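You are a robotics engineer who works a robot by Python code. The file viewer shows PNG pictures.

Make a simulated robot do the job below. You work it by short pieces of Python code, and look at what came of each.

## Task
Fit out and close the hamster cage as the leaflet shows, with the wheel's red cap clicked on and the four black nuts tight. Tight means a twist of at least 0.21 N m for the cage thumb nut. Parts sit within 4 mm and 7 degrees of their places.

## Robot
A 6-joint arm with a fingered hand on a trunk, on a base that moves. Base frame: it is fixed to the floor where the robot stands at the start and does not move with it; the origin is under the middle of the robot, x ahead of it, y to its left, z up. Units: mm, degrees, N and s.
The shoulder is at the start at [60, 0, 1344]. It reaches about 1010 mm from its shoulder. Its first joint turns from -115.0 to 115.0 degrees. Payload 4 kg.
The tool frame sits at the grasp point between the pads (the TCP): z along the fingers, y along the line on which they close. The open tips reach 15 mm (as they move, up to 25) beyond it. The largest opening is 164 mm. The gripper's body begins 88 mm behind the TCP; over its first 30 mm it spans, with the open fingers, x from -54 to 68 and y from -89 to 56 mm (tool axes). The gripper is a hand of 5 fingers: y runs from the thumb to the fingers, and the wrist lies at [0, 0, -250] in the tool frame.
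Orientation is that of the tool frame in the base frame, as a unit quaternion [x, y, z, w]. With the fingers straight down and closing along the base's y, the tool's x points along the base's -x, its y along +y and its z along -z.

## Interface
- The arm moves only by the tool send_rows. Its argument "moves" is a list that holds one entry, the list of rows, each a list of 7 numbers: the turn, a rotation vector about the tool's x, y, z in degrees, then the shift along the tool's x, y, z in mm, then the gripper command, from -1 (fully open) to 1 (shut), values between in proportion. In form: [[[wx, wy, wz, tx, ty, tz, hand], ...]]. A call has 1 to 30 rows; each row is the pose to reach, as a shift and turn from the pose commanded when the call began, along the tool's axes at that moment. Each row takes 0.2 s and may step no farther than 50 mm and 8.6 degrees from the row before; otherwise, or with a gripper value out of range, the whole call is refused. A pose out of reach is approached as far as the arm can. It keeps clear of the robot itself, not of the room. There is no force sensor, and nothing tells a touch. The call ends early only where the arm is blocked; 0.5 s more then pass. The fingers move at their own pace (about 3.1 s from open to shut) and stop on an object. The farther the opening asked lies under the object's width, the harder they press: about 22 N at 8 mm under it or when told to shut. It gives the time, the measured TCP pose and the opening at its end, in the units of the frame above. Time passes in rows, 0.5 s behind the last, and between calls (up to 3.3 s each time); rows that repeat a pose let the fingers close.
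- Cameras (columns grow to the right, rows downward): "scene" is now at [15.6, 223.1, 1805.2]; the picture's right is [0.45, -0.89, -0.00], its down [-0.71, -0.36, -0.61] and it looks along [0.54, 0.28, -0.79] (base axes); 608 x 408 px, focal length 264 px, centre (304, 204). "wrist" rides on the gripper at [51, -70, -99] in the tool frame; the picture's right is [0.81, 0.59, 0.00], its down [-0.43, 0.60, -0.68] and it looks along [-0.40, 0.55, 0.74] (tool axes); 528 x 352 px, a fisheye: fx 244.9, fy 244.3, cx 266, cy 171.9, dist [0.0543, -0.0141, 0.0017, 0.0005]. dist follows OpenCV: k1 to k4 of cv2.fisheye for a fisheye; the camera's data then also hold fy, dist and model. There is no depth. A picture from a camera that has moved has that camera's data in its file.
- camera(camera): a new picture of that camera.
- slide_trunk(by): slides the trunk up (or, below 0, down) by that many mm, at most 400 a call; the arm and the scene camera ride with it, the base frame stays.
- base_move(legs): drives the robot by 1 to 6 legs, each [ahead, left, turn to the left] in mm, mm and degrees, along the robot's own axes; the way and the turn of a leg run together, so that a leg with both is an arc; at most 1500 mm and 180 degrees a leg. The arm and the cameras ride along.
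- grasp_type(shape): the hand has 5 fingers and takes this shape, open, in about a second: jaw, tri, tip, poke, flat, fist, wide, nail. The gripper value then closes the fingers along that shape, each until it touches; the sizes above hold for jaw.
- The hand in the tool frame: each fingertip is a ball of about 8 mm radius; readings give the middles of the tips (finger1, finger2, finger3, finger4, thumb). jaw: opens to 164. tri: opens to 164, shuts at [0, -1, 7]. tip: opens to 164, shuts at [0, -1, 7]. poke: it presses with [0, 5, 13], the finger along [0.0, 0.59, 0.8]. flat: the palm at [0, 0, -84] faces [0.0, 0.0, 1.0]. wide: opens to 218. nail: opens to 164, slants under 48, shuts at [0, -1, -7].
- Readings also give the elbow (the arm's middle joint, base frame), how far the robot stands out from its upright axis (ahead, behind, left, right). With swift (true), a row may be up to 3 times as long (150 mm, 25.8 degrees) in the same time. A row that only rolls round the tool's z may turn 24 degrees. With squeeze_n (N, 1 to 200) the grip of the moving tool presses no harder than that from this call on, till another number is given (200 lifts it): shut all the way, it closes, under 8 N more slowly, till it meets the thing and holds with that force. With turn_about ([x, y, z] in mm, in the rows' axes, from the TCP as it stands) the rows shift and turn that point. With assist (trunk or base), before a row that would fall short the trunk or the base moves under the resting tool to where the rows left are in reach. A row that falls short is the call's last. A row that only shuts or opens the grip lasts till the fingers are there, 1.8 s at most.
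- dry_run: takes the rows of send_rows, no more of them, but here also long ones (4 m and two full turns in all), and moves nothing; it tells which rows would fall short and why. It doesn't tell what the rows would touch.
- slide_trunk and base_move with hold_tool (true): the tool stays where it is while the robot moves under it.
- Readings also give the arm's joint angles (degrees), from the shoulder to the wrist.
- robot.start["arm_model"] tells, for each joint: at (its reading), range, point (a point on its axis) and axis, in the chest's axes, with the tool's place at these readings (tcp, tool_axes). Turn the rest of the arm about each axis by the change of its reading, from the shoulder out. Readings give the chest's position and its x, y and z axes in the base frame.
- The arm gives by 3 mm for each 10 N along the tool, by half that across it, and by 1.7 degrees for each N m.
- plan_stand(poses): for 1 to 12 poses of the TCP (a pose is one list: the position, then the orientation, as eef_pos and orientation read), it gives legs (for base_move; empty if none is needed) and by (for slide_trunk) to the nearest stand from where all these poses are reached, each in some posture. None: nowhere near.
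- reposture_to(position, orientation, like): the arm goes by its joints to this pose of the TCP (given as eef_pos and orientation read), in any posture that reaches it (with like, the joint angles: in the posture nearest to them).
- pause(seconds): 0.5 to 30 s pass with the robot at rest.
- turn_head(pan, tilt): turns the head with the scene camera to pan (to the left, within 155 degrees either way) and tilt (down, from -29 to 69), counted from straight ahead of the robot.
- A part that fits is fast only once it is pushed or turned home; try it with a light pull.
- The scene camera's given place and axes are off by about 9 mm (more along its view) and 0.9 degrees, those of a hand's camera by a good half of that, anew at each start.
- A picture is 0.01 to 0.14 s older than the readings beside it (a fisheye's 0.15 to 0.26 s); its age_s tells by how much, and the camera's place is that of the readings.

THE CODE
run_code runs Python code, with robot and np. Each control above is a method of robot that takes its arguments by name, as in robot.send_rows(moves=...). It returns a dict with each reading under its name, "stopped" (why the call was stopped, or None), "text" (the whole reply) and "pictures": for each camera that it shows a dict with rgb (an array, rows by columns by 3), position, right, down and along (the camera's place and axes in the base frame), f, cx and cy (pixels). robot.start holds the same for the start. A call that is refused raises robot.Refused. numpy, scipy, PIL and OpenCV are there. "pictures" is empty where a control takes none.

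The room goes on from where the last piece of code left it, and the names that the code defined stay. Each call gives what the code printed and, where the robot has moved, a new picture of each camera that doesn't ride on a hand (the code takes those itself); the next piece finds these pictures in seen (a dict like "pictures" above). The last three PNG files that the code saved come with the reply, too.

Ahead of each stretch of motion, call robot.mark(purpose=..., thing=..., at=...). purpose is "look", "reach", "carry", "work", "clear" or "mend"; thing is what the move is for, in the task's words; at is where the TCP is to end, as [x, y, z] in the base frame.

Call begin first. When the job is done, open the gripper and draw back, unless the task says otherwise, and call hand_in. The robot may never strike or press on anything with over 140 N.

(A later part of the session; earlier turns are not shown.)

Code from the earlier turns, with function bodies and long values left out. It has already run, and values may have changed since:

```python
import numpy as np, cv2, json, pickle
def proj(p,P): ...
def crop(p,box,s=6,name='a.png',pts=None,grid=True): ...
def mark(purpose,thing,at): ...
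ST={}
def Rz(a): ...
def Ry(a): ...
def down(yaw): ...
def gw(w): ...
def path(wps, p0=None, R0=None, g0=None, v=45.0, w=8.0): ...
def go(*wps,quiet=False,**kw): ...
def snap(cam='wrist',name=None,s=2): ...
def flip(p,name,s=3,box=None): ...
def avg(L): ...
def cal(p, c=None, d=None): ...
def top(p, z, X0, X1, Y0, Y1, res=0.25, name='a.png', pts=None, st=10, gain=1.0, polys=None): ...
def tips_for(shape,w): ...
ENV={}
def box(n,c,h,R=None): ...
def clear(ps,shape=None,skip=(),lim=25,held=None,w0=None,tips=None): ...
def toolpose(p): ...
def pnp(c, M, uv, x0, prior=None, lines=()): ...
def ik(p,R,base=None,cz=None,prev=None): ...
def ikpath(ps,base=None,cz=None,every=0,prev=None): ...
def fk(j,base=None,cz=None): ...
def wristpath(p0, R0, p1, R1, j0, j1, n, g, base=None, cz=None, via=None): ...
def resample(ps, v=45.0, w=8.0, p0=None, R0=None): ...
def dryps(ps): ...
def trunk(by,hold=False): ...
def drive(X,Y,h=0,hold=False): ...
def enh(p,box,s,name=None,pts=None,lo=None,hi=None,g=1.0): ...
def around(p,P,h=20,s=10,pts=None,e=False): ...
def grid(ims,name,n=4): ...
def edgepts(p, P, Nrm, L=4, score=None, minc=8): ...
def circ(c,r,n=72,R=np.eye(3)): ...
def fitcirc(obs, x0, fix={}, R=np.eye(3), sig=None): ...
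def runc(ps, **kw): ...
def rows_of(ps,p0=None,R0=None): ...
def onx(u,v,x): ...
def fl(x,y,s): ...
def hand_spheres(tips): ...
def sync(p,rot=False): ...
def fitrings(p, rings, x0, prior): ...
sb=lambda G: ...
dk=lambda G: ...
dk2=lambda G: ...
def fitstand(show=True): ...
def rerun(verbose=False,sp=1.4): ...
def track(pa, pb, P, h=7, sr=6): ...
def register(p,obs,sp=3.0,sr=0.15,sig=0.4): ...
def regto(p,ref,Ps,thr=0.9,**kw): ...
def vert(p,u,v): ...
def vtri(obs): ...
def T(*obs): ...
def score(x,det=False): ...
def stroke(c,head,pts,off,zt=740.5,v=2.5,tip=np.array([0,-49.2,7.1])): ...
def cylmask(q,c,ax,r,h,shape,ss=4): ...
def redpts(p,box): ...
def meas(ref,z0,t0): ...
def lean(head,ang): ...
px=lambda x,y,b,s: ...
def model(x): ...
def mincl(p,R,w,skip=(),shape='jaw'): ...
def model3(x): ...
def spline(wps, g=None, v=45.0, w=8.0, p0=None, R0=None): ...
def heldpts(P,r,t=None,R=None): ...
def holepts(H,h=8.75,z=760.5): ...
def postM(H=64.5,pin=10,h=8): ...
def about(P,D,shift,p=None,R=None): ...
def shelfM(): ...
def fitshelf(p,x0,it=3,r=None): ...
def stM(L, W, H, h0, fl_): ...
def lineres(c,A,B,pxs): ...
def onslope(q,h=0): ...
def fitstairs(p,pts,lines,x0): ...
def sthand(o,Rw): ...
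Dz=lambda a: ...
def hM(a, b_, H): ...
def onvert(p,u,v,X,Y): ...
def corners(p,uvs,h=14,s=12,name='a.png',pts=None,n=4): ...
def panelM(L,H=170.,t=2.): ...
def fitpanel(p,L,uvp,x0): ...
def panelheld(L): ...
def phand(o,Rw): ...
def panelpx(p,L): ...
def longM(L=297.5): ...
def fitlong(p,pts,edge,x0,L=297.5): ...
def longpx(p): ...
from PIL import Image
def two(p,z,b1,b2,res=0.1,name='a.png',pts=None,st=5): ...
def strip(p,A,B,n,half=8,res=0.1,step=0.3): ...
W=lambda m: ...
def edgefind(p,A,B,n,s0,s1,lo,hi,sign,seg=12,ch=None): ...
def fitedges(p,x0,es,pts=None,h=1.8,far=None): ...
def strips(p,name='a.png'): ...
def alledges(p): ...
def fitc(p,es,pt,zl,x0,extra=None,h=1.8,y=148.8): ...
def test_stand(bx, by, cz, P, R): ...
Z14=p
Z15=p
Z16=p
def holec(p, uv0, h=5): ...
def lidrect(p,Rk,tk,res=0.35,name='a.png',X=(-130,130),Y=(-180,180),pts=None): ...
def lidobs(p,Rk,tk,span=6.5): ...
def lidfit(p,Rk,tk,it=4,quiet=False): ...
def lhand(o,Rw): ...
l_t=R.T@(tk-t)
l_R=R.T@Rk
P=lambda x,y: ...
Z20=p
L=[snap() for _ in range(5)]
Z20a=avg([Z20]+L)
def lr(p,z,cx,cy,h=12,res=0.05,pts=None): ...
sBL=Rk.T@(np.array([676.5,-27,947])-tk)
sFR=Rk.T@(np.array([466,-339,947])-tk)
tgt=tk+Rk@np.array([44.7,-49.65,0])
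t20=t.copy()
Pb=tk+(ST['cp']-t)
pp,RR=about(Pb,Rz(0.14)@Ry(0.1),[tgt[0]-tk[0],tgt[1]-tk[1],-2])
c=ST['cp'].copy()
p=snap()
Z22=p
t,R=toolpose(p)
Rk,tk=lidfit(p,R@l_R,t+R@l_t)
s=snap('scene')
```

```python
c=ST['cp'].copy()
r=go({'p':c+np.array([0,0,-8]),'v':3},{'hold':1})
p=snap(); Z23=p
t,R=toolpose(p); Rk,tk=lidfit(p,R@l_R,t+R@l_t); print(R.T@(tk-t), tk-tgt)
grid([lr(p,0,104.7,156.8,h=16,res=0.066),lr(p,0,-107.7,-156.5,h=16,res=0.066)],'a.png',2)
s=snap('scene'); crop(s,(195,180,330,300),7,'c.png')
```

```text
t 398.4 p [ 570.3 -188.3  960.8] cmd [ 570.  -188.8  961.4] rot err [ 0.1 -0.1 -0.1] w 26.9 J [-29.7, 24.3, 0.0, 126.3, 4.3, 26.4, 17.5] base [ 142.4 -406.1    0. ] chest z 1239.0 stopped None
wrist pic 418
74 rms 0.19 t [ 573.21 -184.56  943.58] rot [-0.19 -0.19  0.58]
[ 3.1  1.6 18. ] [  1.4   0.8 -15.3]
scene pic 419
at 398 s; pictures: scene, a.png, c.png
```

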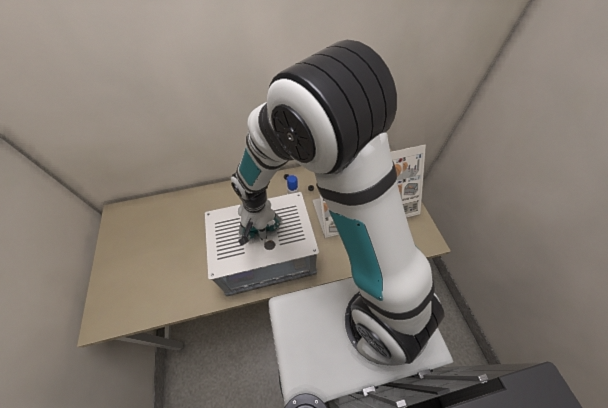

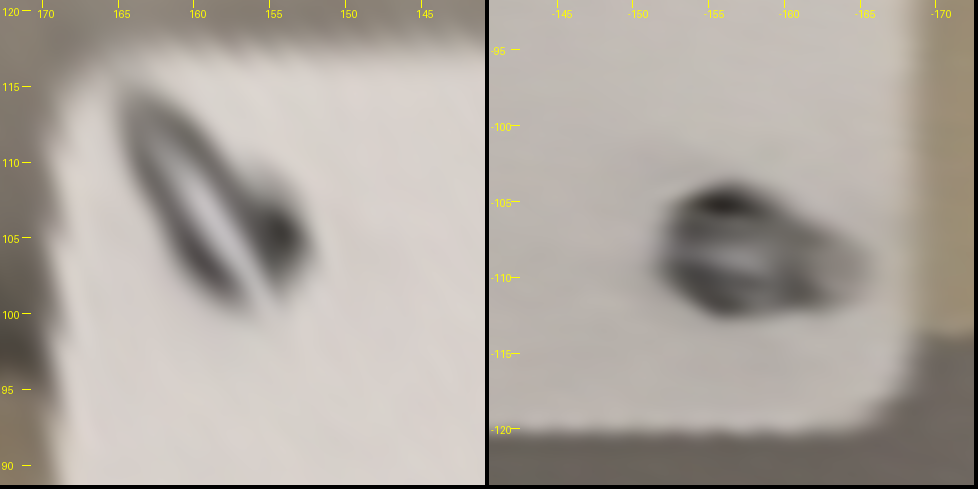

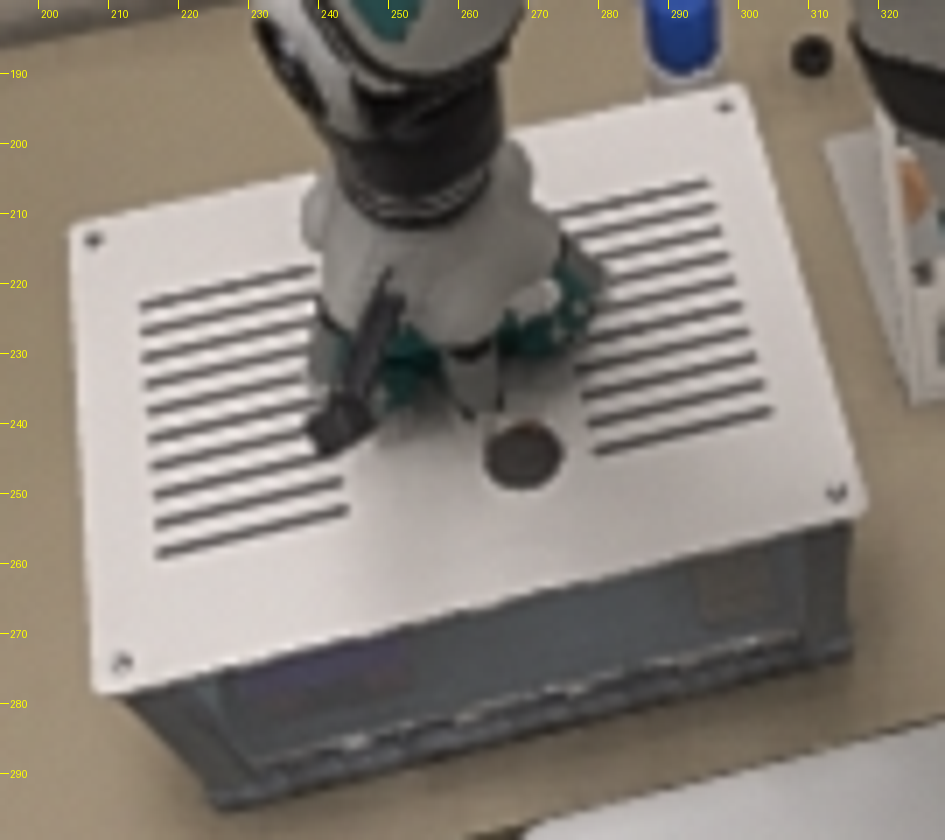

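```python
c=ST['cp'].copy()
r=go({'p':c+np.array([-0.3,0.8,-10.5]),'v':4},{'hold':1})
p=snap(); Z24=p
t,R=toolpose(p); Rk,tk=lidfit(p,R@l_R,t+R@l_t); print(R.T@(tk-t), tk-tgt)
grid([lr(p,0,115,163,h=24,res=0.1),lr(p,0,-108,-168,h=24,res=0.1)],'a.png',2)
```

```text
t 399.9 p [ 571.8 -187.7  952.9] cmd [ 569.7 -188.   950.9] rot err [ 0.1 -0.6  0.2] w 25.7 J [-30.0, 25.4, 0.0, 126.1, 3.5, 25.2, 18.2] base [ 142.5 -406.2    0. ] chest z 1239.1 stopped None
wrist pic 420
78 rms 0.18 t [ 572.08 -183.9   935.82] rot [-0.09 -0.17  0.33]
[ 5.6 -0.1 17.9] [  0.3   1.5 -23. ]
at 400 s; pictures: scene, a.png
```

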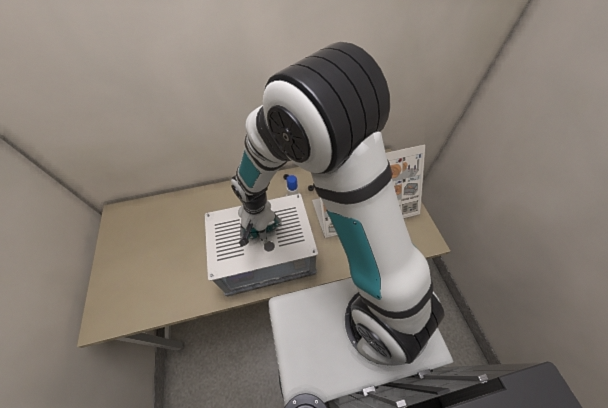

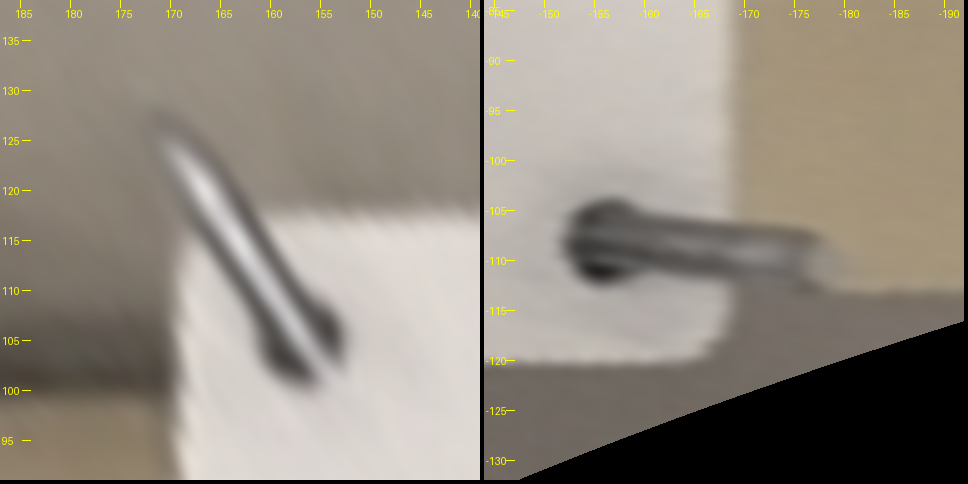

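```python
box('lid',[570.5,-184.3,933],[119.5,169.5,2.7],Rz(0.45))
box('handle',[570.5,-184.3,946.5],[6.5,35,11],Rz(0.45))
STUD={k:(Rz(0.46)@np.array([sx*106.5,sy*156.7,0]))[:2]+np.array([570.2,-185.0]) for k,(sx,sy) in dict(BL=(1,1),BR=(1,-1),FL=(-1,1),FR=(-1,-1)).items()}
print(STUD)
for k in ('nutA','nutB','bottle','leaflet','leafbase','wall','sBL'): print(k,ENV[k])
S,N=hand_spheres(tips_for('jaw',48))
for s_,n_ in zip(S,N):
    if n_[:2] in ('th','pa','ca','wr') or not n_.startswith('f'): print(n_,np.round(s_,0),round(np.hypot(s_[0],s_[1])+s_[3]))
for yaw in (150,162,174,186,198): print(yaw,mincl(np.array([758.9,-203.3,758]),down(yaw),48,skip=('nutB','table')))
```

```text
{'BL': array([675.4, -27.5]), 'BR': array([ 678. , -340.8]), 'FL': array([462.4, -29.2]), 'FR': array([ 465. , -342.5])}
nutA ('c', array([ 493., -618.,  745.]), array([15.,  7.]), array([[1., 0., 0.],
       [0., 1., 0.],
       [0., 0., 1.]]))
nutB ('c', array([ 760., -205.,  745.]), array([15.,  7.]), array([[1., 0., 0.],
       [0., 1., 0.],
       [0., 0., 1.]]))
bottle ('c', array([ 812., -343.,  805.]), array([22., 66.]), array([[1., 0., 0.],
       [0., 1., 0.],
       [0., 0., 1.]]))
leaflet ('b', array([ 666.5, -630. ,  873. ]), array([  3., 212., 151.]), array([[ 0.9, -0. ,  0.5],
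       [ 0. ,  1. ,  0. ],
       [-0.5,  0. ,  0.9]]))
leafbase ('b', array([ 680., -632.,  740.]), array([100., 212.,   2.]), array([[1., 0., 0.],
       [0., 1., 0.],
       [0., 0., 1.]]))
wall ('b', array([1001., -200., 1200.]), array([  20., 1500., 1200.]), array([[1., 0., 0.],
       [0., 1., 0.],
       [0., 0., 1.]]))
sBL ('c', array([676.8, -27.3, 941. ]), array([ 3.2, 10.5]), array([[1., 0., 0.],
       [0., 1., 0.],
       [0., 0., 1.]]))
palm [  38.    0. -104.   19.] 57
palm [  38.    0. -125.   19.] 57
palm [  38.    0. -145.   19.] 57
palm [  33.   19. -104.   19.] 57
palm [  33.   19. -125.   19.] 57
palm [  33.   19. -145.   19.] 57
palm [  19.   33. -104.   19.] 57
palm [  19.   33. -125.   19.] 57
palm [  19.   33. -145.   19.] 57
palm [   0.   38. -104.   19.] 57
palm [   0.   38. -125.   19.] 57
palm [   0.   38. -145.   19.] 57
palm [ -19.   33. -104.   19.] 57
palm [ -19.   33. -125.   19.] 57
palm [ -19.   33. -145.   19.] 57
palm [ -33.   19. -104.   19.] 57
palm [ -33.   19. -125.   19.] 57
palm [ -33.   19. -145.   19.] 57
palm [ -38.    0. -104.   19.] 57
palm [ -38.    0. -125.   19.] 57
palm [ -38.    0. -145.   19.] 57
palm [ -33.  -19. -104.   19.] 57
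palm [ -33.  -19. -125.   19.] 57
palm [ -33.  -19. -145.   19.] 57
palm [ -19.  -33. -104.   19.] 57
palm [ -19.  -33. -125.   19.] 57
palm [ -19.  -33. -145.   19.] 57
palm [  -0.  -38. -104.   19.] 57
palm [  -0.  -38. -125.   19.] 57
palm [  -0.  -38. -145.   19.] 57
palm [  19.  -33. -104.   19.] 57
palm [  19.  -33. -125.   19.] 57
palm [  19.  -33. -145.   19.] 57
palm [  33.  -19. -104.   19.] 57
palm [  33.  -19. -125.   19.] 57
palm [  33.  -19. -145.   19.] 57
wrist [   0.    0. -160.   46.] 46
wrist [   0.    0. -180.   46.] 46
wrist [   0.    0. -200.   46.] 46
wrist [   0.    0. -220.   46.] 46
wrist [   0.    0. -240.   46.] 46
wrist [   0.    0. -250.   60.] 60
cam [  56.  -77. -110.   20.] 115
cam [  47.  -65. -130.   12.] 92
cam [  38.  -52. -150.   12.] 77
cam [  29.  -40. -170.   12.] 62
cam [  20.  -28. -190.   12.] 46
150 (6.5, 'panB', 'f2p')
162 (9.2, 'panB', 'f2p')
174 (14.5, 'panB', 'f2p')
186 (14.5, 'panB', 'f3p')
198 (9.2, 'panB', 'f3p')
at 400 s; pictures: none, as the robot has not moved
```

```python
c=ST['cp'].copy(); R0=ST['cR'].copy()
mark('clear','lid',c+np.array([0,0,40]))
ps=path([{'p':c+np.array([0,0,1.5]),'g':gw(88)},{'hold':1},{'p':c+np.array([0,0,36]),'v':18}])
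r=runc(ps,squeeze_n=200)
print(ST['r']['fingertips'])
mark('reach','black nut',[759,-203,758])
ps=spline([([610,-191,1005],down(45),gw(50)),([700,-198,1010],down(95)),([765,-203,975],down(135)),([776,-203,890],down(172)),([768,-203,815],down(180))],v=40,w=8.3)
ps+=path([{'p':[765,-203,805],'v':10},{'hold':1}],p0=ps[-1][0],R0=ps[-1][1],g0=gw(50))
print(clear(ps,w0=88)); ikpath(ps)
```

```text
t 401.4 p [ 569.6 -189.   987.8] cmd [ 569.7 -188.   986.9] rot err [ 0.1 -0.1 -0.2] w 88.4 J [-29.8, 20.4, 0.0, 126.6, 3.7, 30.0, 18.3] base [ 142.4 -406.1    0. ] chest z 1237.8 stopped None
[[48.9, -15.3, 6.2], [31.1, 42.1, 6.7], [-29.7, 42.3, 6.4], [-49.7, -15.8, 6.1], [0.6, -51.7, 6.7]]
rows 26 clear: [('lid', (17.4, 'f2p', 19)), ('handle', (21.4, 'f4t', 0)), ('panB', (23.8, 'f2p', 25))]
{'handle': (21.4, 'f4t', 0), 'lid': (17.4, 'f2p', 19), 'panB': (23.8, 'f2p', 25)}
margin [ 82.9  39.4  23.  161.1  32.7  11.7] max step [0.9 4.2 3.3 0.9 3.1 9.1] last [ -19.8   63.4   81.2    0.    35.4 -160.2]
at 401 s; pictures: scene
```

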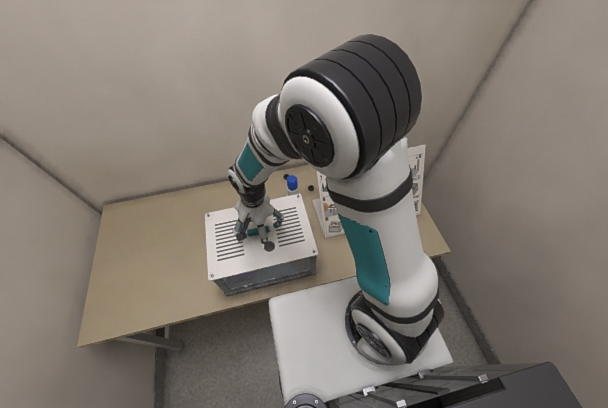

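```python
r=runc(ps)
p=snap(); N1b=p; flip(p,'a.png',2)
top(p,755,730,790,-233,-173,res=0.08,name='b.png',st=5)
```

```text
t 407.0 p [ 765.8 -201.3  805.2] cmd [ 765. -203.  805.] rot err [ 0.   0.  -0.2] w 50.0 J [-20.0, 62.9, 0.0, 82.0, 0.3, 34.9, -160.0] base [ 142.4 -406.1    0. ] chest z 1238.7 stopped None
wrist pic 421
at 407 s; pictures: scene, a.png, b.png
```

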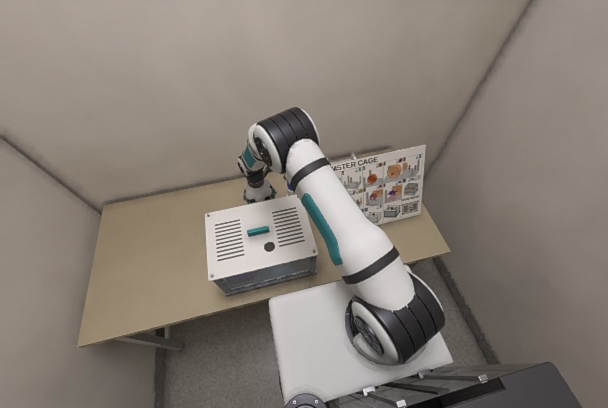

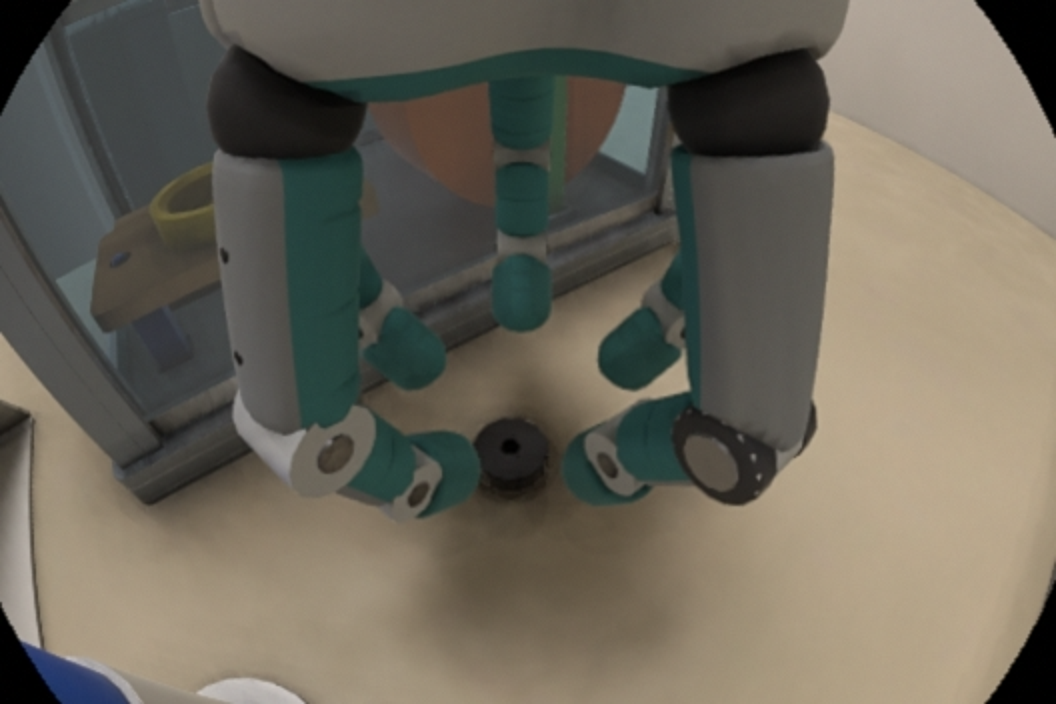

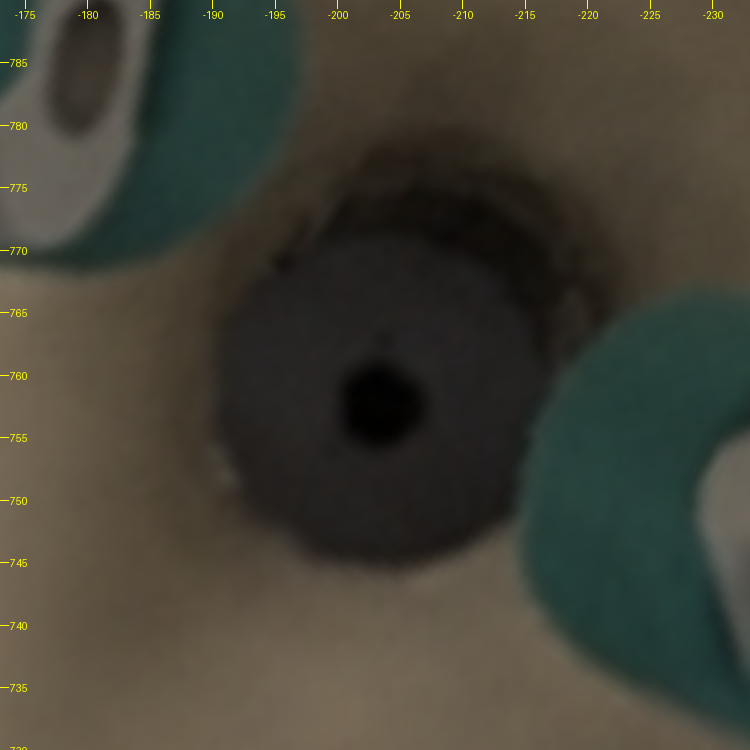

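```python
Na=avg([N1b]+[snap() for _ in range(7)])
u,v=proj(cal(Na),np.array([[757.7,-203.5,750]]))[0]
im=enh(Na,(int(u)-30,int(v)-28,int(u)+30,int(v)+28),14,lo=0,hi=110); im.save('a.png')
print(T((Na,*proj(cal(Na),np.array([[757.7,-203.5,755]]))[0]),(Z14,*fl(962,261,2))))
print(T((Na,*proj(cal(Na),np.array([[757.7,-203.5,755]]))[0]),(Z16,*fl(952,275,2))))
im=enh(Z15,(10,222,50,256),20,lo=0,hi=160); im.save('b.png')
```

```text
wrist pic 422
wrist pic 423
wrist pic 424
wrist pic 425
wrist pic 426
wrist pic 427
wrist pic 428
[760.7, -203.1, 754.1] err 3.2
[ 760.7 -203.1  754.1]
[759.6, -202.8, 753.2] err 2.6
[ 759.6 -202.8  753.2]
at 407 s; pictures: a.png, b.png
```

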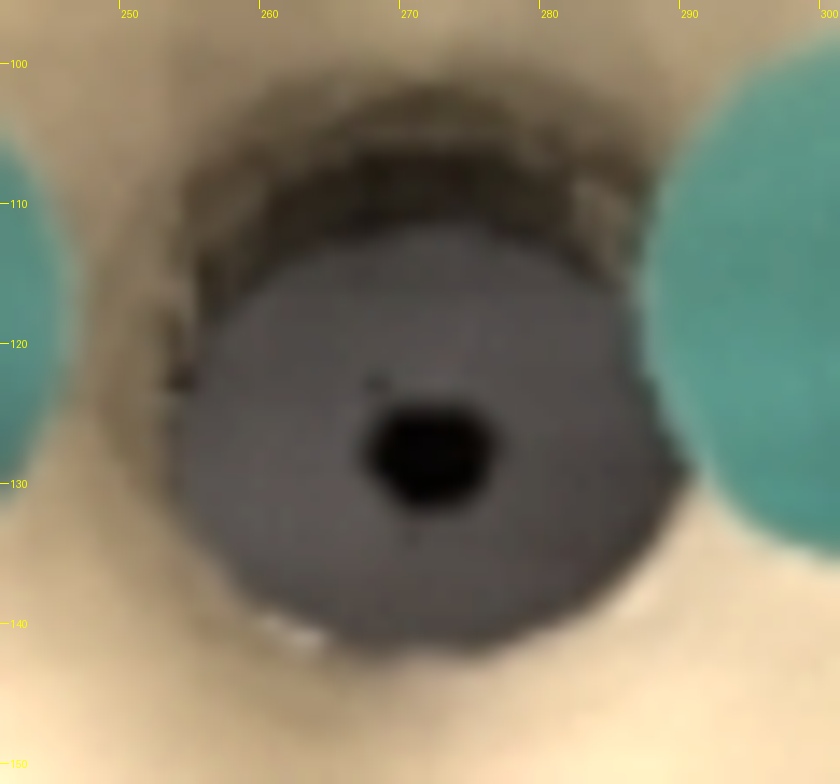

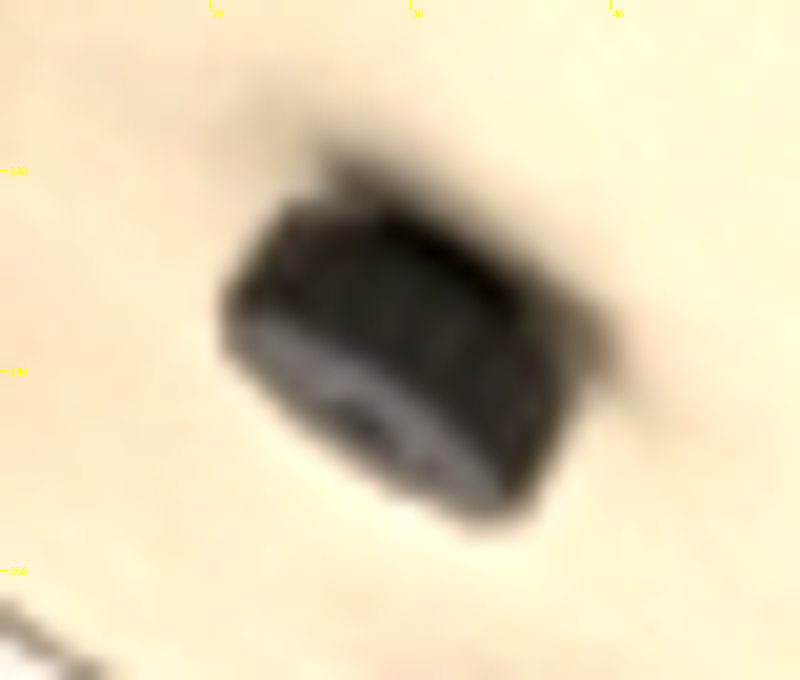

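```python
t,R=toolpose(Na); print(t,ST['cp'])
nb=np.array([757.5,-203.3,757.5]); tg=nb+(ST['cp']-(t+ST['p'])/2)*np.array([1,1,0.5]); print(tg)
mark('reach','black nut',tg)
r=go({'p':tg+np.array([1,0,18]),'v':18},{'p':tg,'v':7},{'hold':1})
p=snap(); N2b=p; t,R=toolpose(p); print(t)
top(p,754.5,737,777,-223,-183,res=0.06,name='b.png',st=5,gain=2,pts=[t+np.array([0,0,754.5-t[2]])])
flip(p,'a.png',2)
```

```text
[ 765.1 -203.4  805. ] [ 765. -203.  805.]
[ 757.1 -204.   757.4]
t 408.6 p [ 758.5 -203.5  756.7] cmd [ 757.1 -204.   757.4] rot err [ 0.  -0.1 -0.2] w 50.0 J [-20.1, 68.5, 0.0, 79.6, 0.3, 31.6, -159.9] base [ 142.4 -406.1    0. ] chest z 1238.8 stopped None
wrist pic 429
[ 757.6 -204.2  757.3]
at 409 s; pictures: scene, b.png, a.png
```

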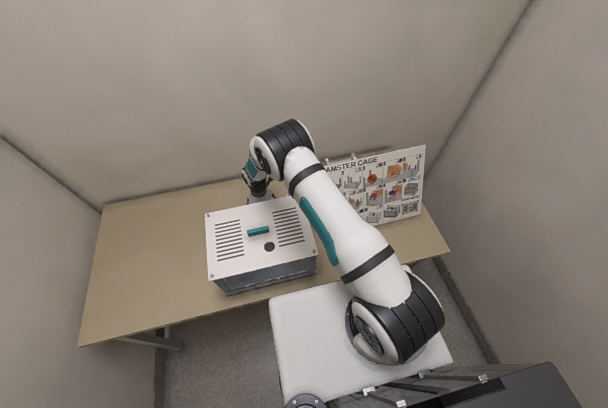

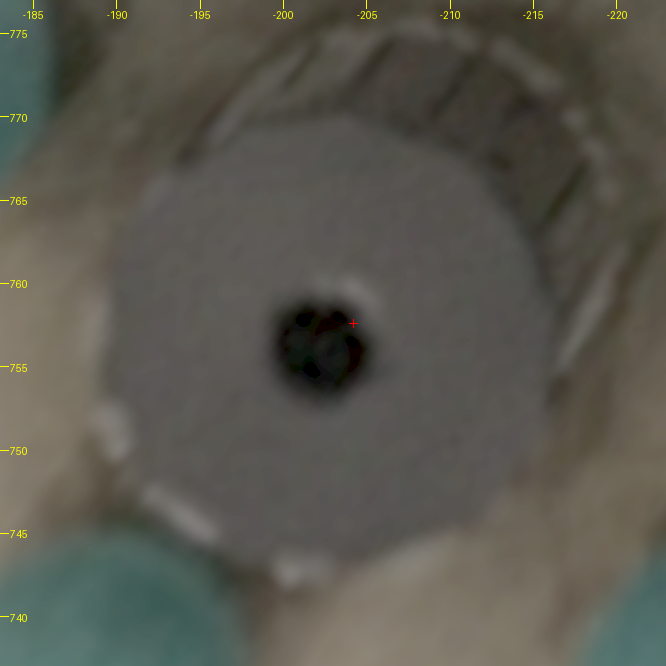

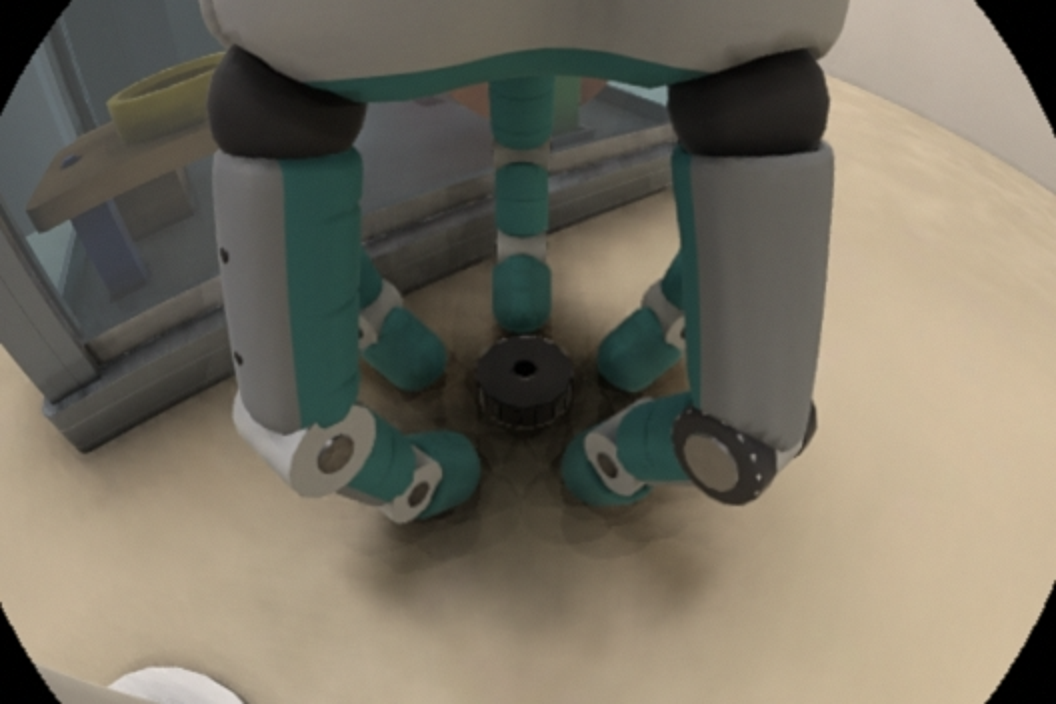

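```python
c=ST['cp'].copy()
r=go({'p':c+np.array([-0.3,0.6,0]),'g':1.0},{'hold':3},squeeze_n=200)
print(ST['r']['fingertips'])
p=snap(); N3b=p; t,R=toolpose(p); print(t)
def toolview(p,z,h=22,res=0.066,name=None,gain=2.0,pts=None,cx=0,cy=0):
    # rectified view in a frame fixed to the tool (x = tool y, y = tool x, z up), plane z below TCP by -z
    t,R=toolpose(p); Rk_=R@np.array([[0,1,0],[1,0,0],[0,0,-1.]]); 
    im=lidrect(p,Rk_,t+Rk_@np.array([0,0,z]),res=res,name=None,X=(cx-h,cx+h),Y=(cy-h,cy+h),pts=pts)
    im=Image.fromarray(np.clip(np.array(im).astype(float)*gain,0,255).astype(np.uint8))
    if name: im.save(name)
    return im
toolview(p,-1.5,name='b.png',pts=[(0,0)]); flip(p,'a.png',2)
```

```text
t 411.0 p [ 759.4 -203.2  756.2] cmd [ 756.8 -203.4  757.4] rot err [ 0.   0.  -0.2] w 22.2 J [-20.2, 68.6, 0.0, 79.6, 0.3, 31.6, -159.8] base [ 142.4 -406.1    0. ] chest z 1238.7 stopped None
[[18.7, -5.5, 7.5], [11.0, 15.3, 7.1], [-9.7, 15.1, 6.0], [-17.9, -6.5, 7.2], [0.3, -18.9, 6.0]]
wrist pic 430
[ 757.3 -204.1  756.2]
at 411 s; pictures: scene, b.png, a.png
```

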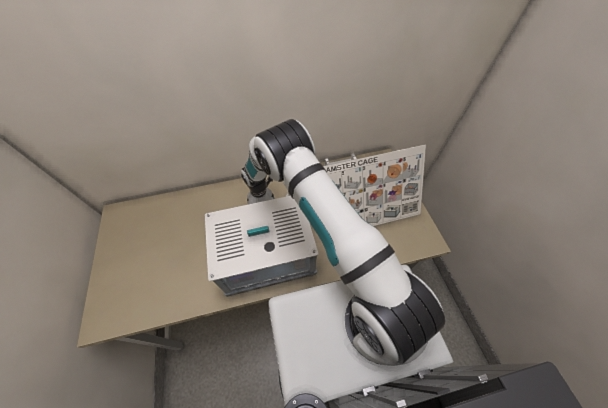

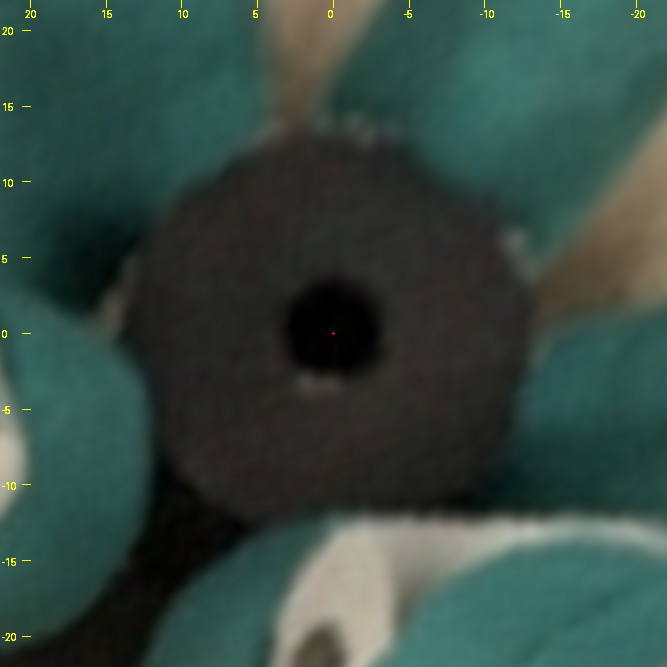

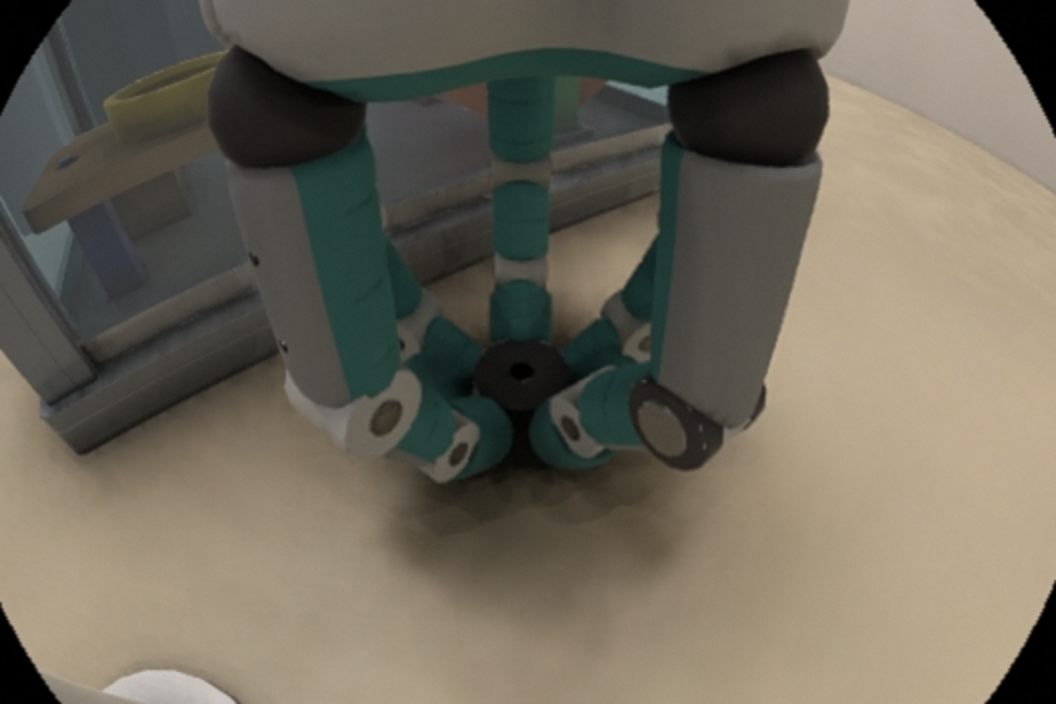

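```python
ENV.pop('nutB',None)
sx,sy=STUD['BL']
mark('carry','black nut',[sx,sy,955])
ps=spline([([762,-203,790],None),([772,-195,900],None),([758,-150,985],down(187)),([700,-60,1012],down(198)),([sx+1,sy-2,1006],down(201))],v=42)
ps+=path([{'p':[sx,sy,1000],'v':7},{'hold':2}],p0=ps[-1][0],R0=ps[-1][1])
print(clear(ps,w0=22,tips=np.array(ST['r']['fingertips']),skip=('table',))); ikpath(ps)
r=runc(ps)
p=snap(); N4b=p; flip(p,'a.png',2)
toolview(p,-1.5,name='b.png',pts=[(0,0)]);
top(p,935.5,sx-25,sx+25,sy-25,sy+25,res=0.07,name='c.png',st=5); print(toolpose(p)[0])
```

```text
rows 14 clear: [('lid', (16.1, 'palm', 0))]
{'lid': (16.1, 'palm', 0)}
margin [ 73.4  59.5  60.7 164.   28.6   8.8] max step [3.7 4.4 1.6 0.  3.2 1.1] last [ -38.6   42.6   86.2    0.    51.2 -162.4]
t 413.9 p [676.8 -28.4 998.6] cmd [ 675.4  -27.5 1000. ] rot err [ 0.   0.  -0.3] w 22.2 J [-38.7, 42.1, 0.0, 86.9, 0.0, 50.9, -161.9] base [ 142.4 -406.1    0. ] chest z 1239.0 stopped None
wrist pic 431
[675.6 -30.3 999.8]
at 414 s; pictures: scene, a.png, b.png, c.png
```

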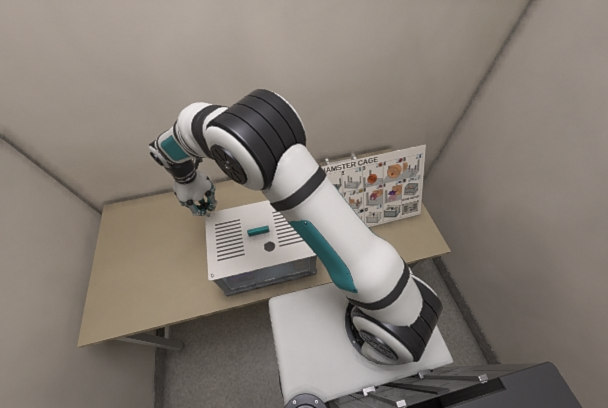

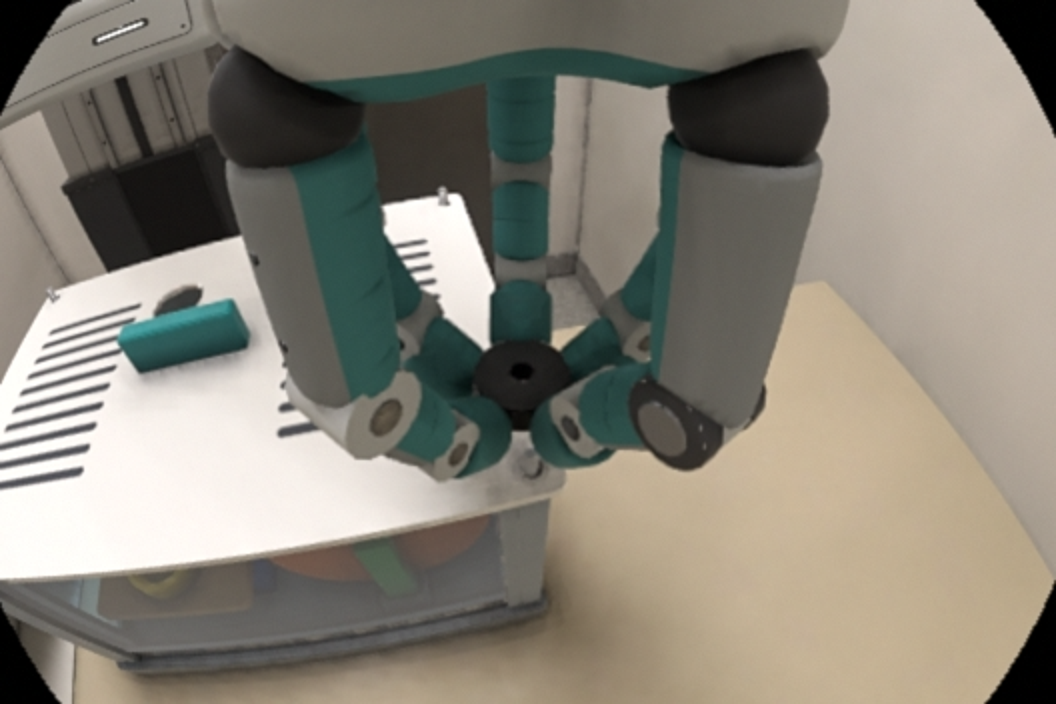

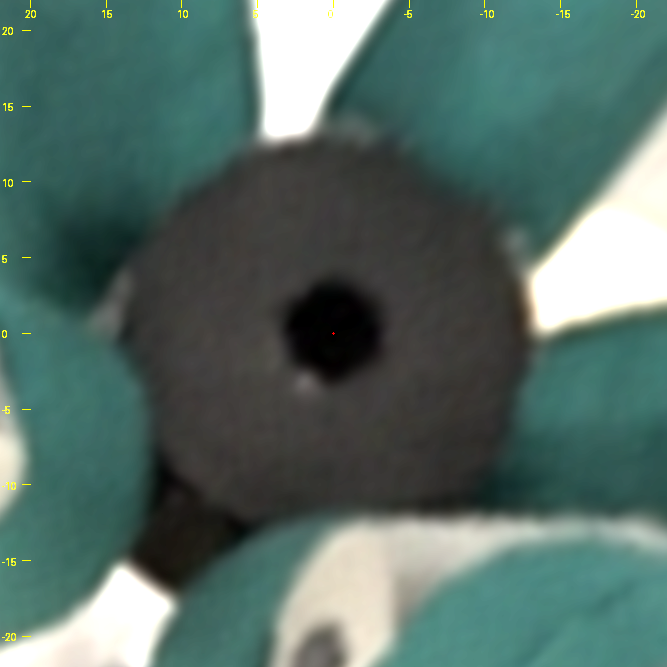

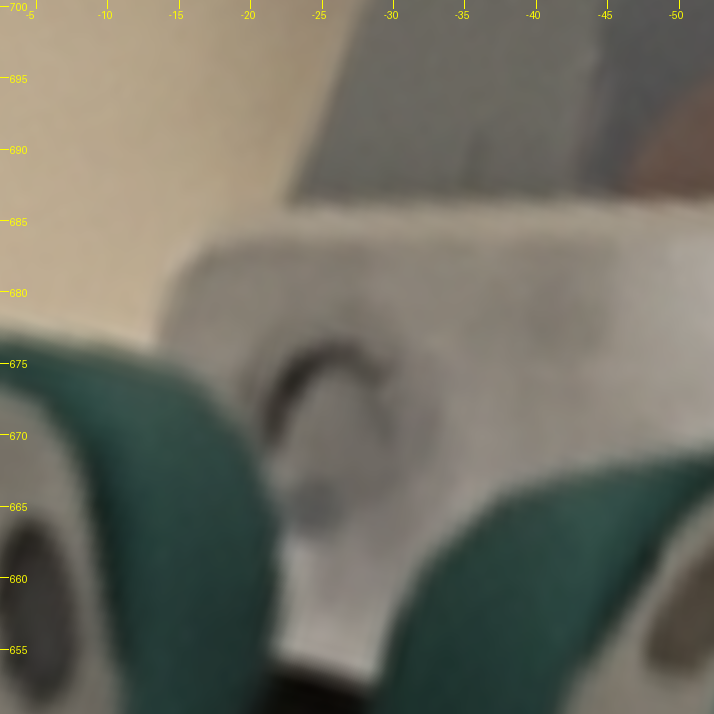

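```python
LIDR=Rz(0.42); LIDt=np.array([572.0,-184.8,935.6])
lidrect(N4b,LIDR,LIDt,name='a.png')
Rk,tk=lidfit(N4b,LIDR,LIDt+np.array([-3,1,0]))
print(W([104.9,157,0]),W([-108.1,157,0]),W([-108.1,-156.4,0]))
Na=avg([N4b]+[snap() for _ in range(4)])
toolview(Na,935.5-999.8,h=16,res=0.04,name='b.png',gain=1.3,pts=[(0,0)])
```

```text
74 rms 0.44 t [ 567.84 -184.07  936.52] rot [0.13 0.11 0.37]
[671.7 -26.4 936.7] [458.7 -27.8 937.1] [ 460.8 -341.2  936.4]
wrist pic 432
wrist pic 433
wrist pic 434
wrist pic 435
at 414 s; pictures: a.png, b.png
```

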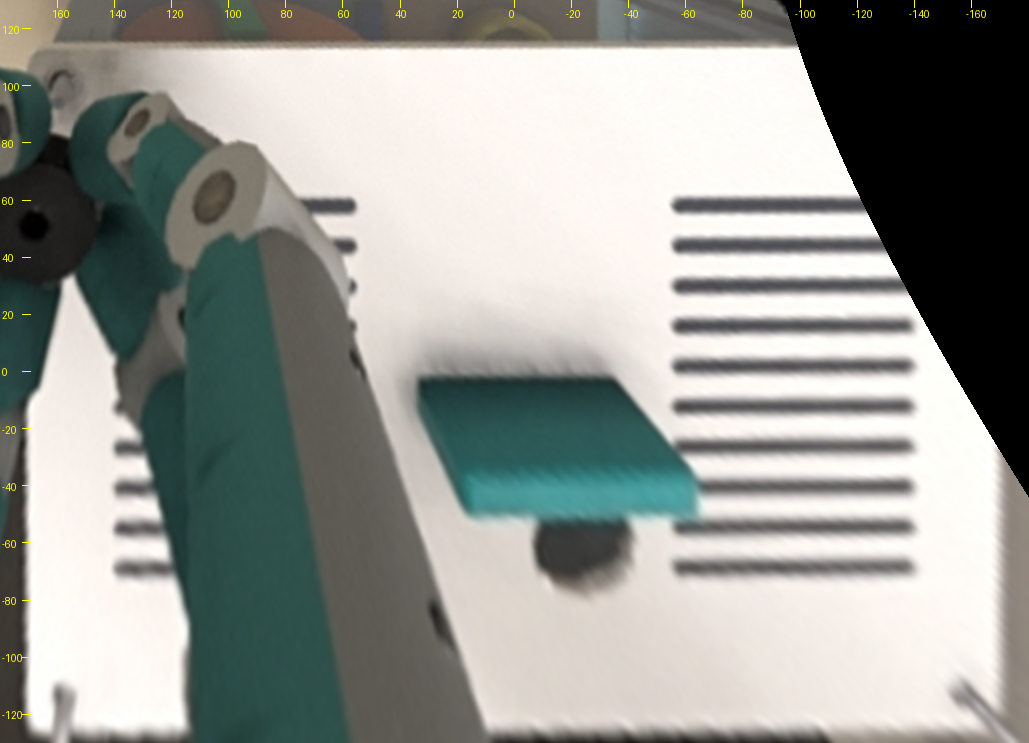

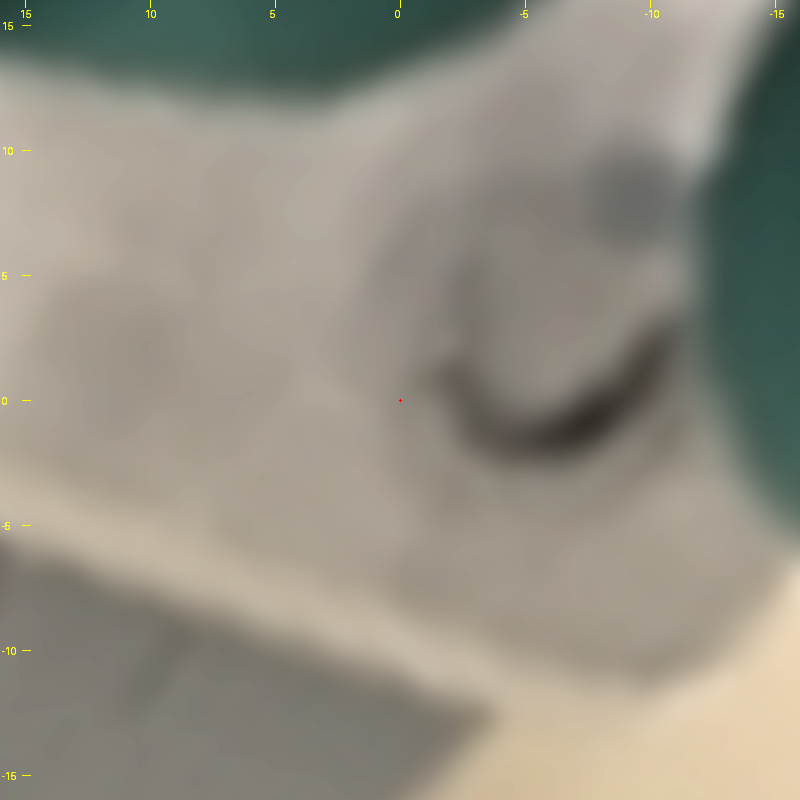

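```python
t,R=toolpose(N4b); SW=np.array([[0,1,0],[1,0,0],[0,0,-1.]])
sw=t+R@SW@np.array([1.7,-4.7,-51.3]); sl_=Rk.T@(sw-tk); print(sw,sl_)
nut_t=SW@np.array([0.2,0,-16.2])
c=ST['cp'].copy(); d=sw-(t+R@nut_t); print(d)
r=go({'p':c+np.array([d[0],d[1],-22]),'v':12},{'p':c+np.array([d[0],d[1],d[2]+5]),'v':6},{'hold':2})
p=snap(); N5b=p; flip(p,'a.png',2)
Rk,tk=lidfit(p,Rk,tk); t,R=toolpose(p); sw=W(sl_); print(sw, 'stud in toolview',SW.T@R.T@(sw-t))
toolview(p,tk[2]-t[2],h=20,res=0.05,name='b.png',gain=1.3,pts=[(0,0)]);
```

```text
[672.4 -26.5 948.4] [105.6 156.9  11.8]
[ -3.    3.9 -35.1]
t 415.4 p [673.5 -23.9 970.6] cmd [672.4 -23.6 969.9] rot err [-0.2  0.   0.2] w 22.2 J [-39.3, 45.0, 0.0, 86.7, 0.0, 48.3, -161.8] base [ 142.4 -406.1    0. ] chest z 1238.9 stopped None
wrist pic 436
61 rms 0.44 t [ 569.23 -183.45  936.8 ] rot [0.11 0.04 0.46]
[673.5 -25.7 948.8] stud in toolview [  0.    1.5 -21.5]
at 415 s; pictures: scene, a.png, b.png
```

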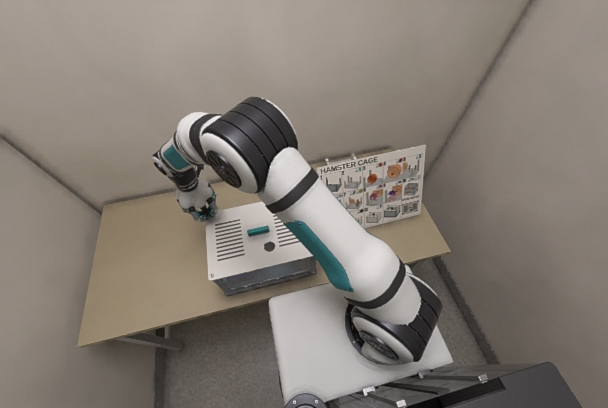

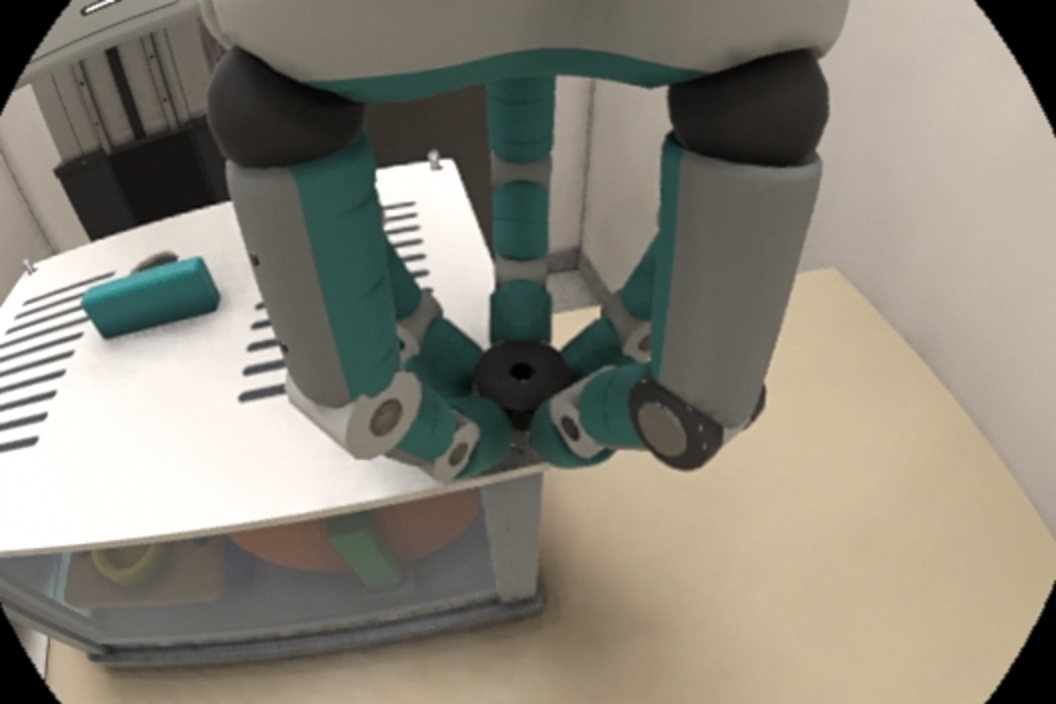

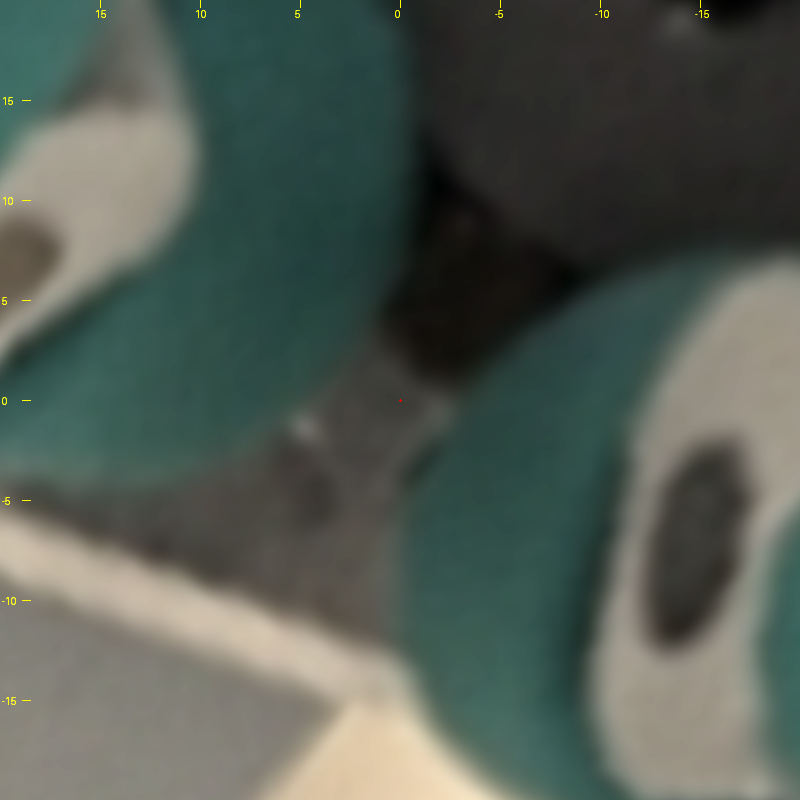

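```python
c=ST['cp'].copy(); d=R@SW@np.array([-0.1,1.3,0]); d[2]=0
r=go({'p':c+d+np.array([0,0,-3])},{'p':c+d+np.array([0,0,-9]),'v':3},{'hold':1})
p=snap(); N6b=p
Rk,tk=lidfit(p,Rk,tk); t,R=toolpose(p); sw=W(sl_); print(sw, 'stud in toolview',SW.T@R.T@(sw-t))
toolview(p,-1.5,name='b.png',pts=[(0,0)]); print(ST['r']['fingertips'])
```

```text
t 416.7 p [673.7 -25.6 960.5] cmd [673.  -24.8 960.9] rot err [-0.1 -0.1  0.2] w 22.2 J [-39.1, 45.7, 0.0, 86.8, 0.0, 47.3, -162.0] base [ 142.4 -406.1    0. ] chest z 1238.9 stopped None
wrist pic 437
56 rms 0.17 t [ 569.73 -183.07  935.44] rot [ 0.09 -0.05  0.44]
[674.1 -25.4 947.5] stud in toolview [  0.1  -0.7 -12.8]
[[17.7, -6.0, 7.6], [11.0, 15.3, 7.1], [-11.4, 14.4, 6.1], [-17.9, -6.5, 7.2], [0.3, -18.9, 6.0]]
at 417 s; pictures: scene, b.png
```

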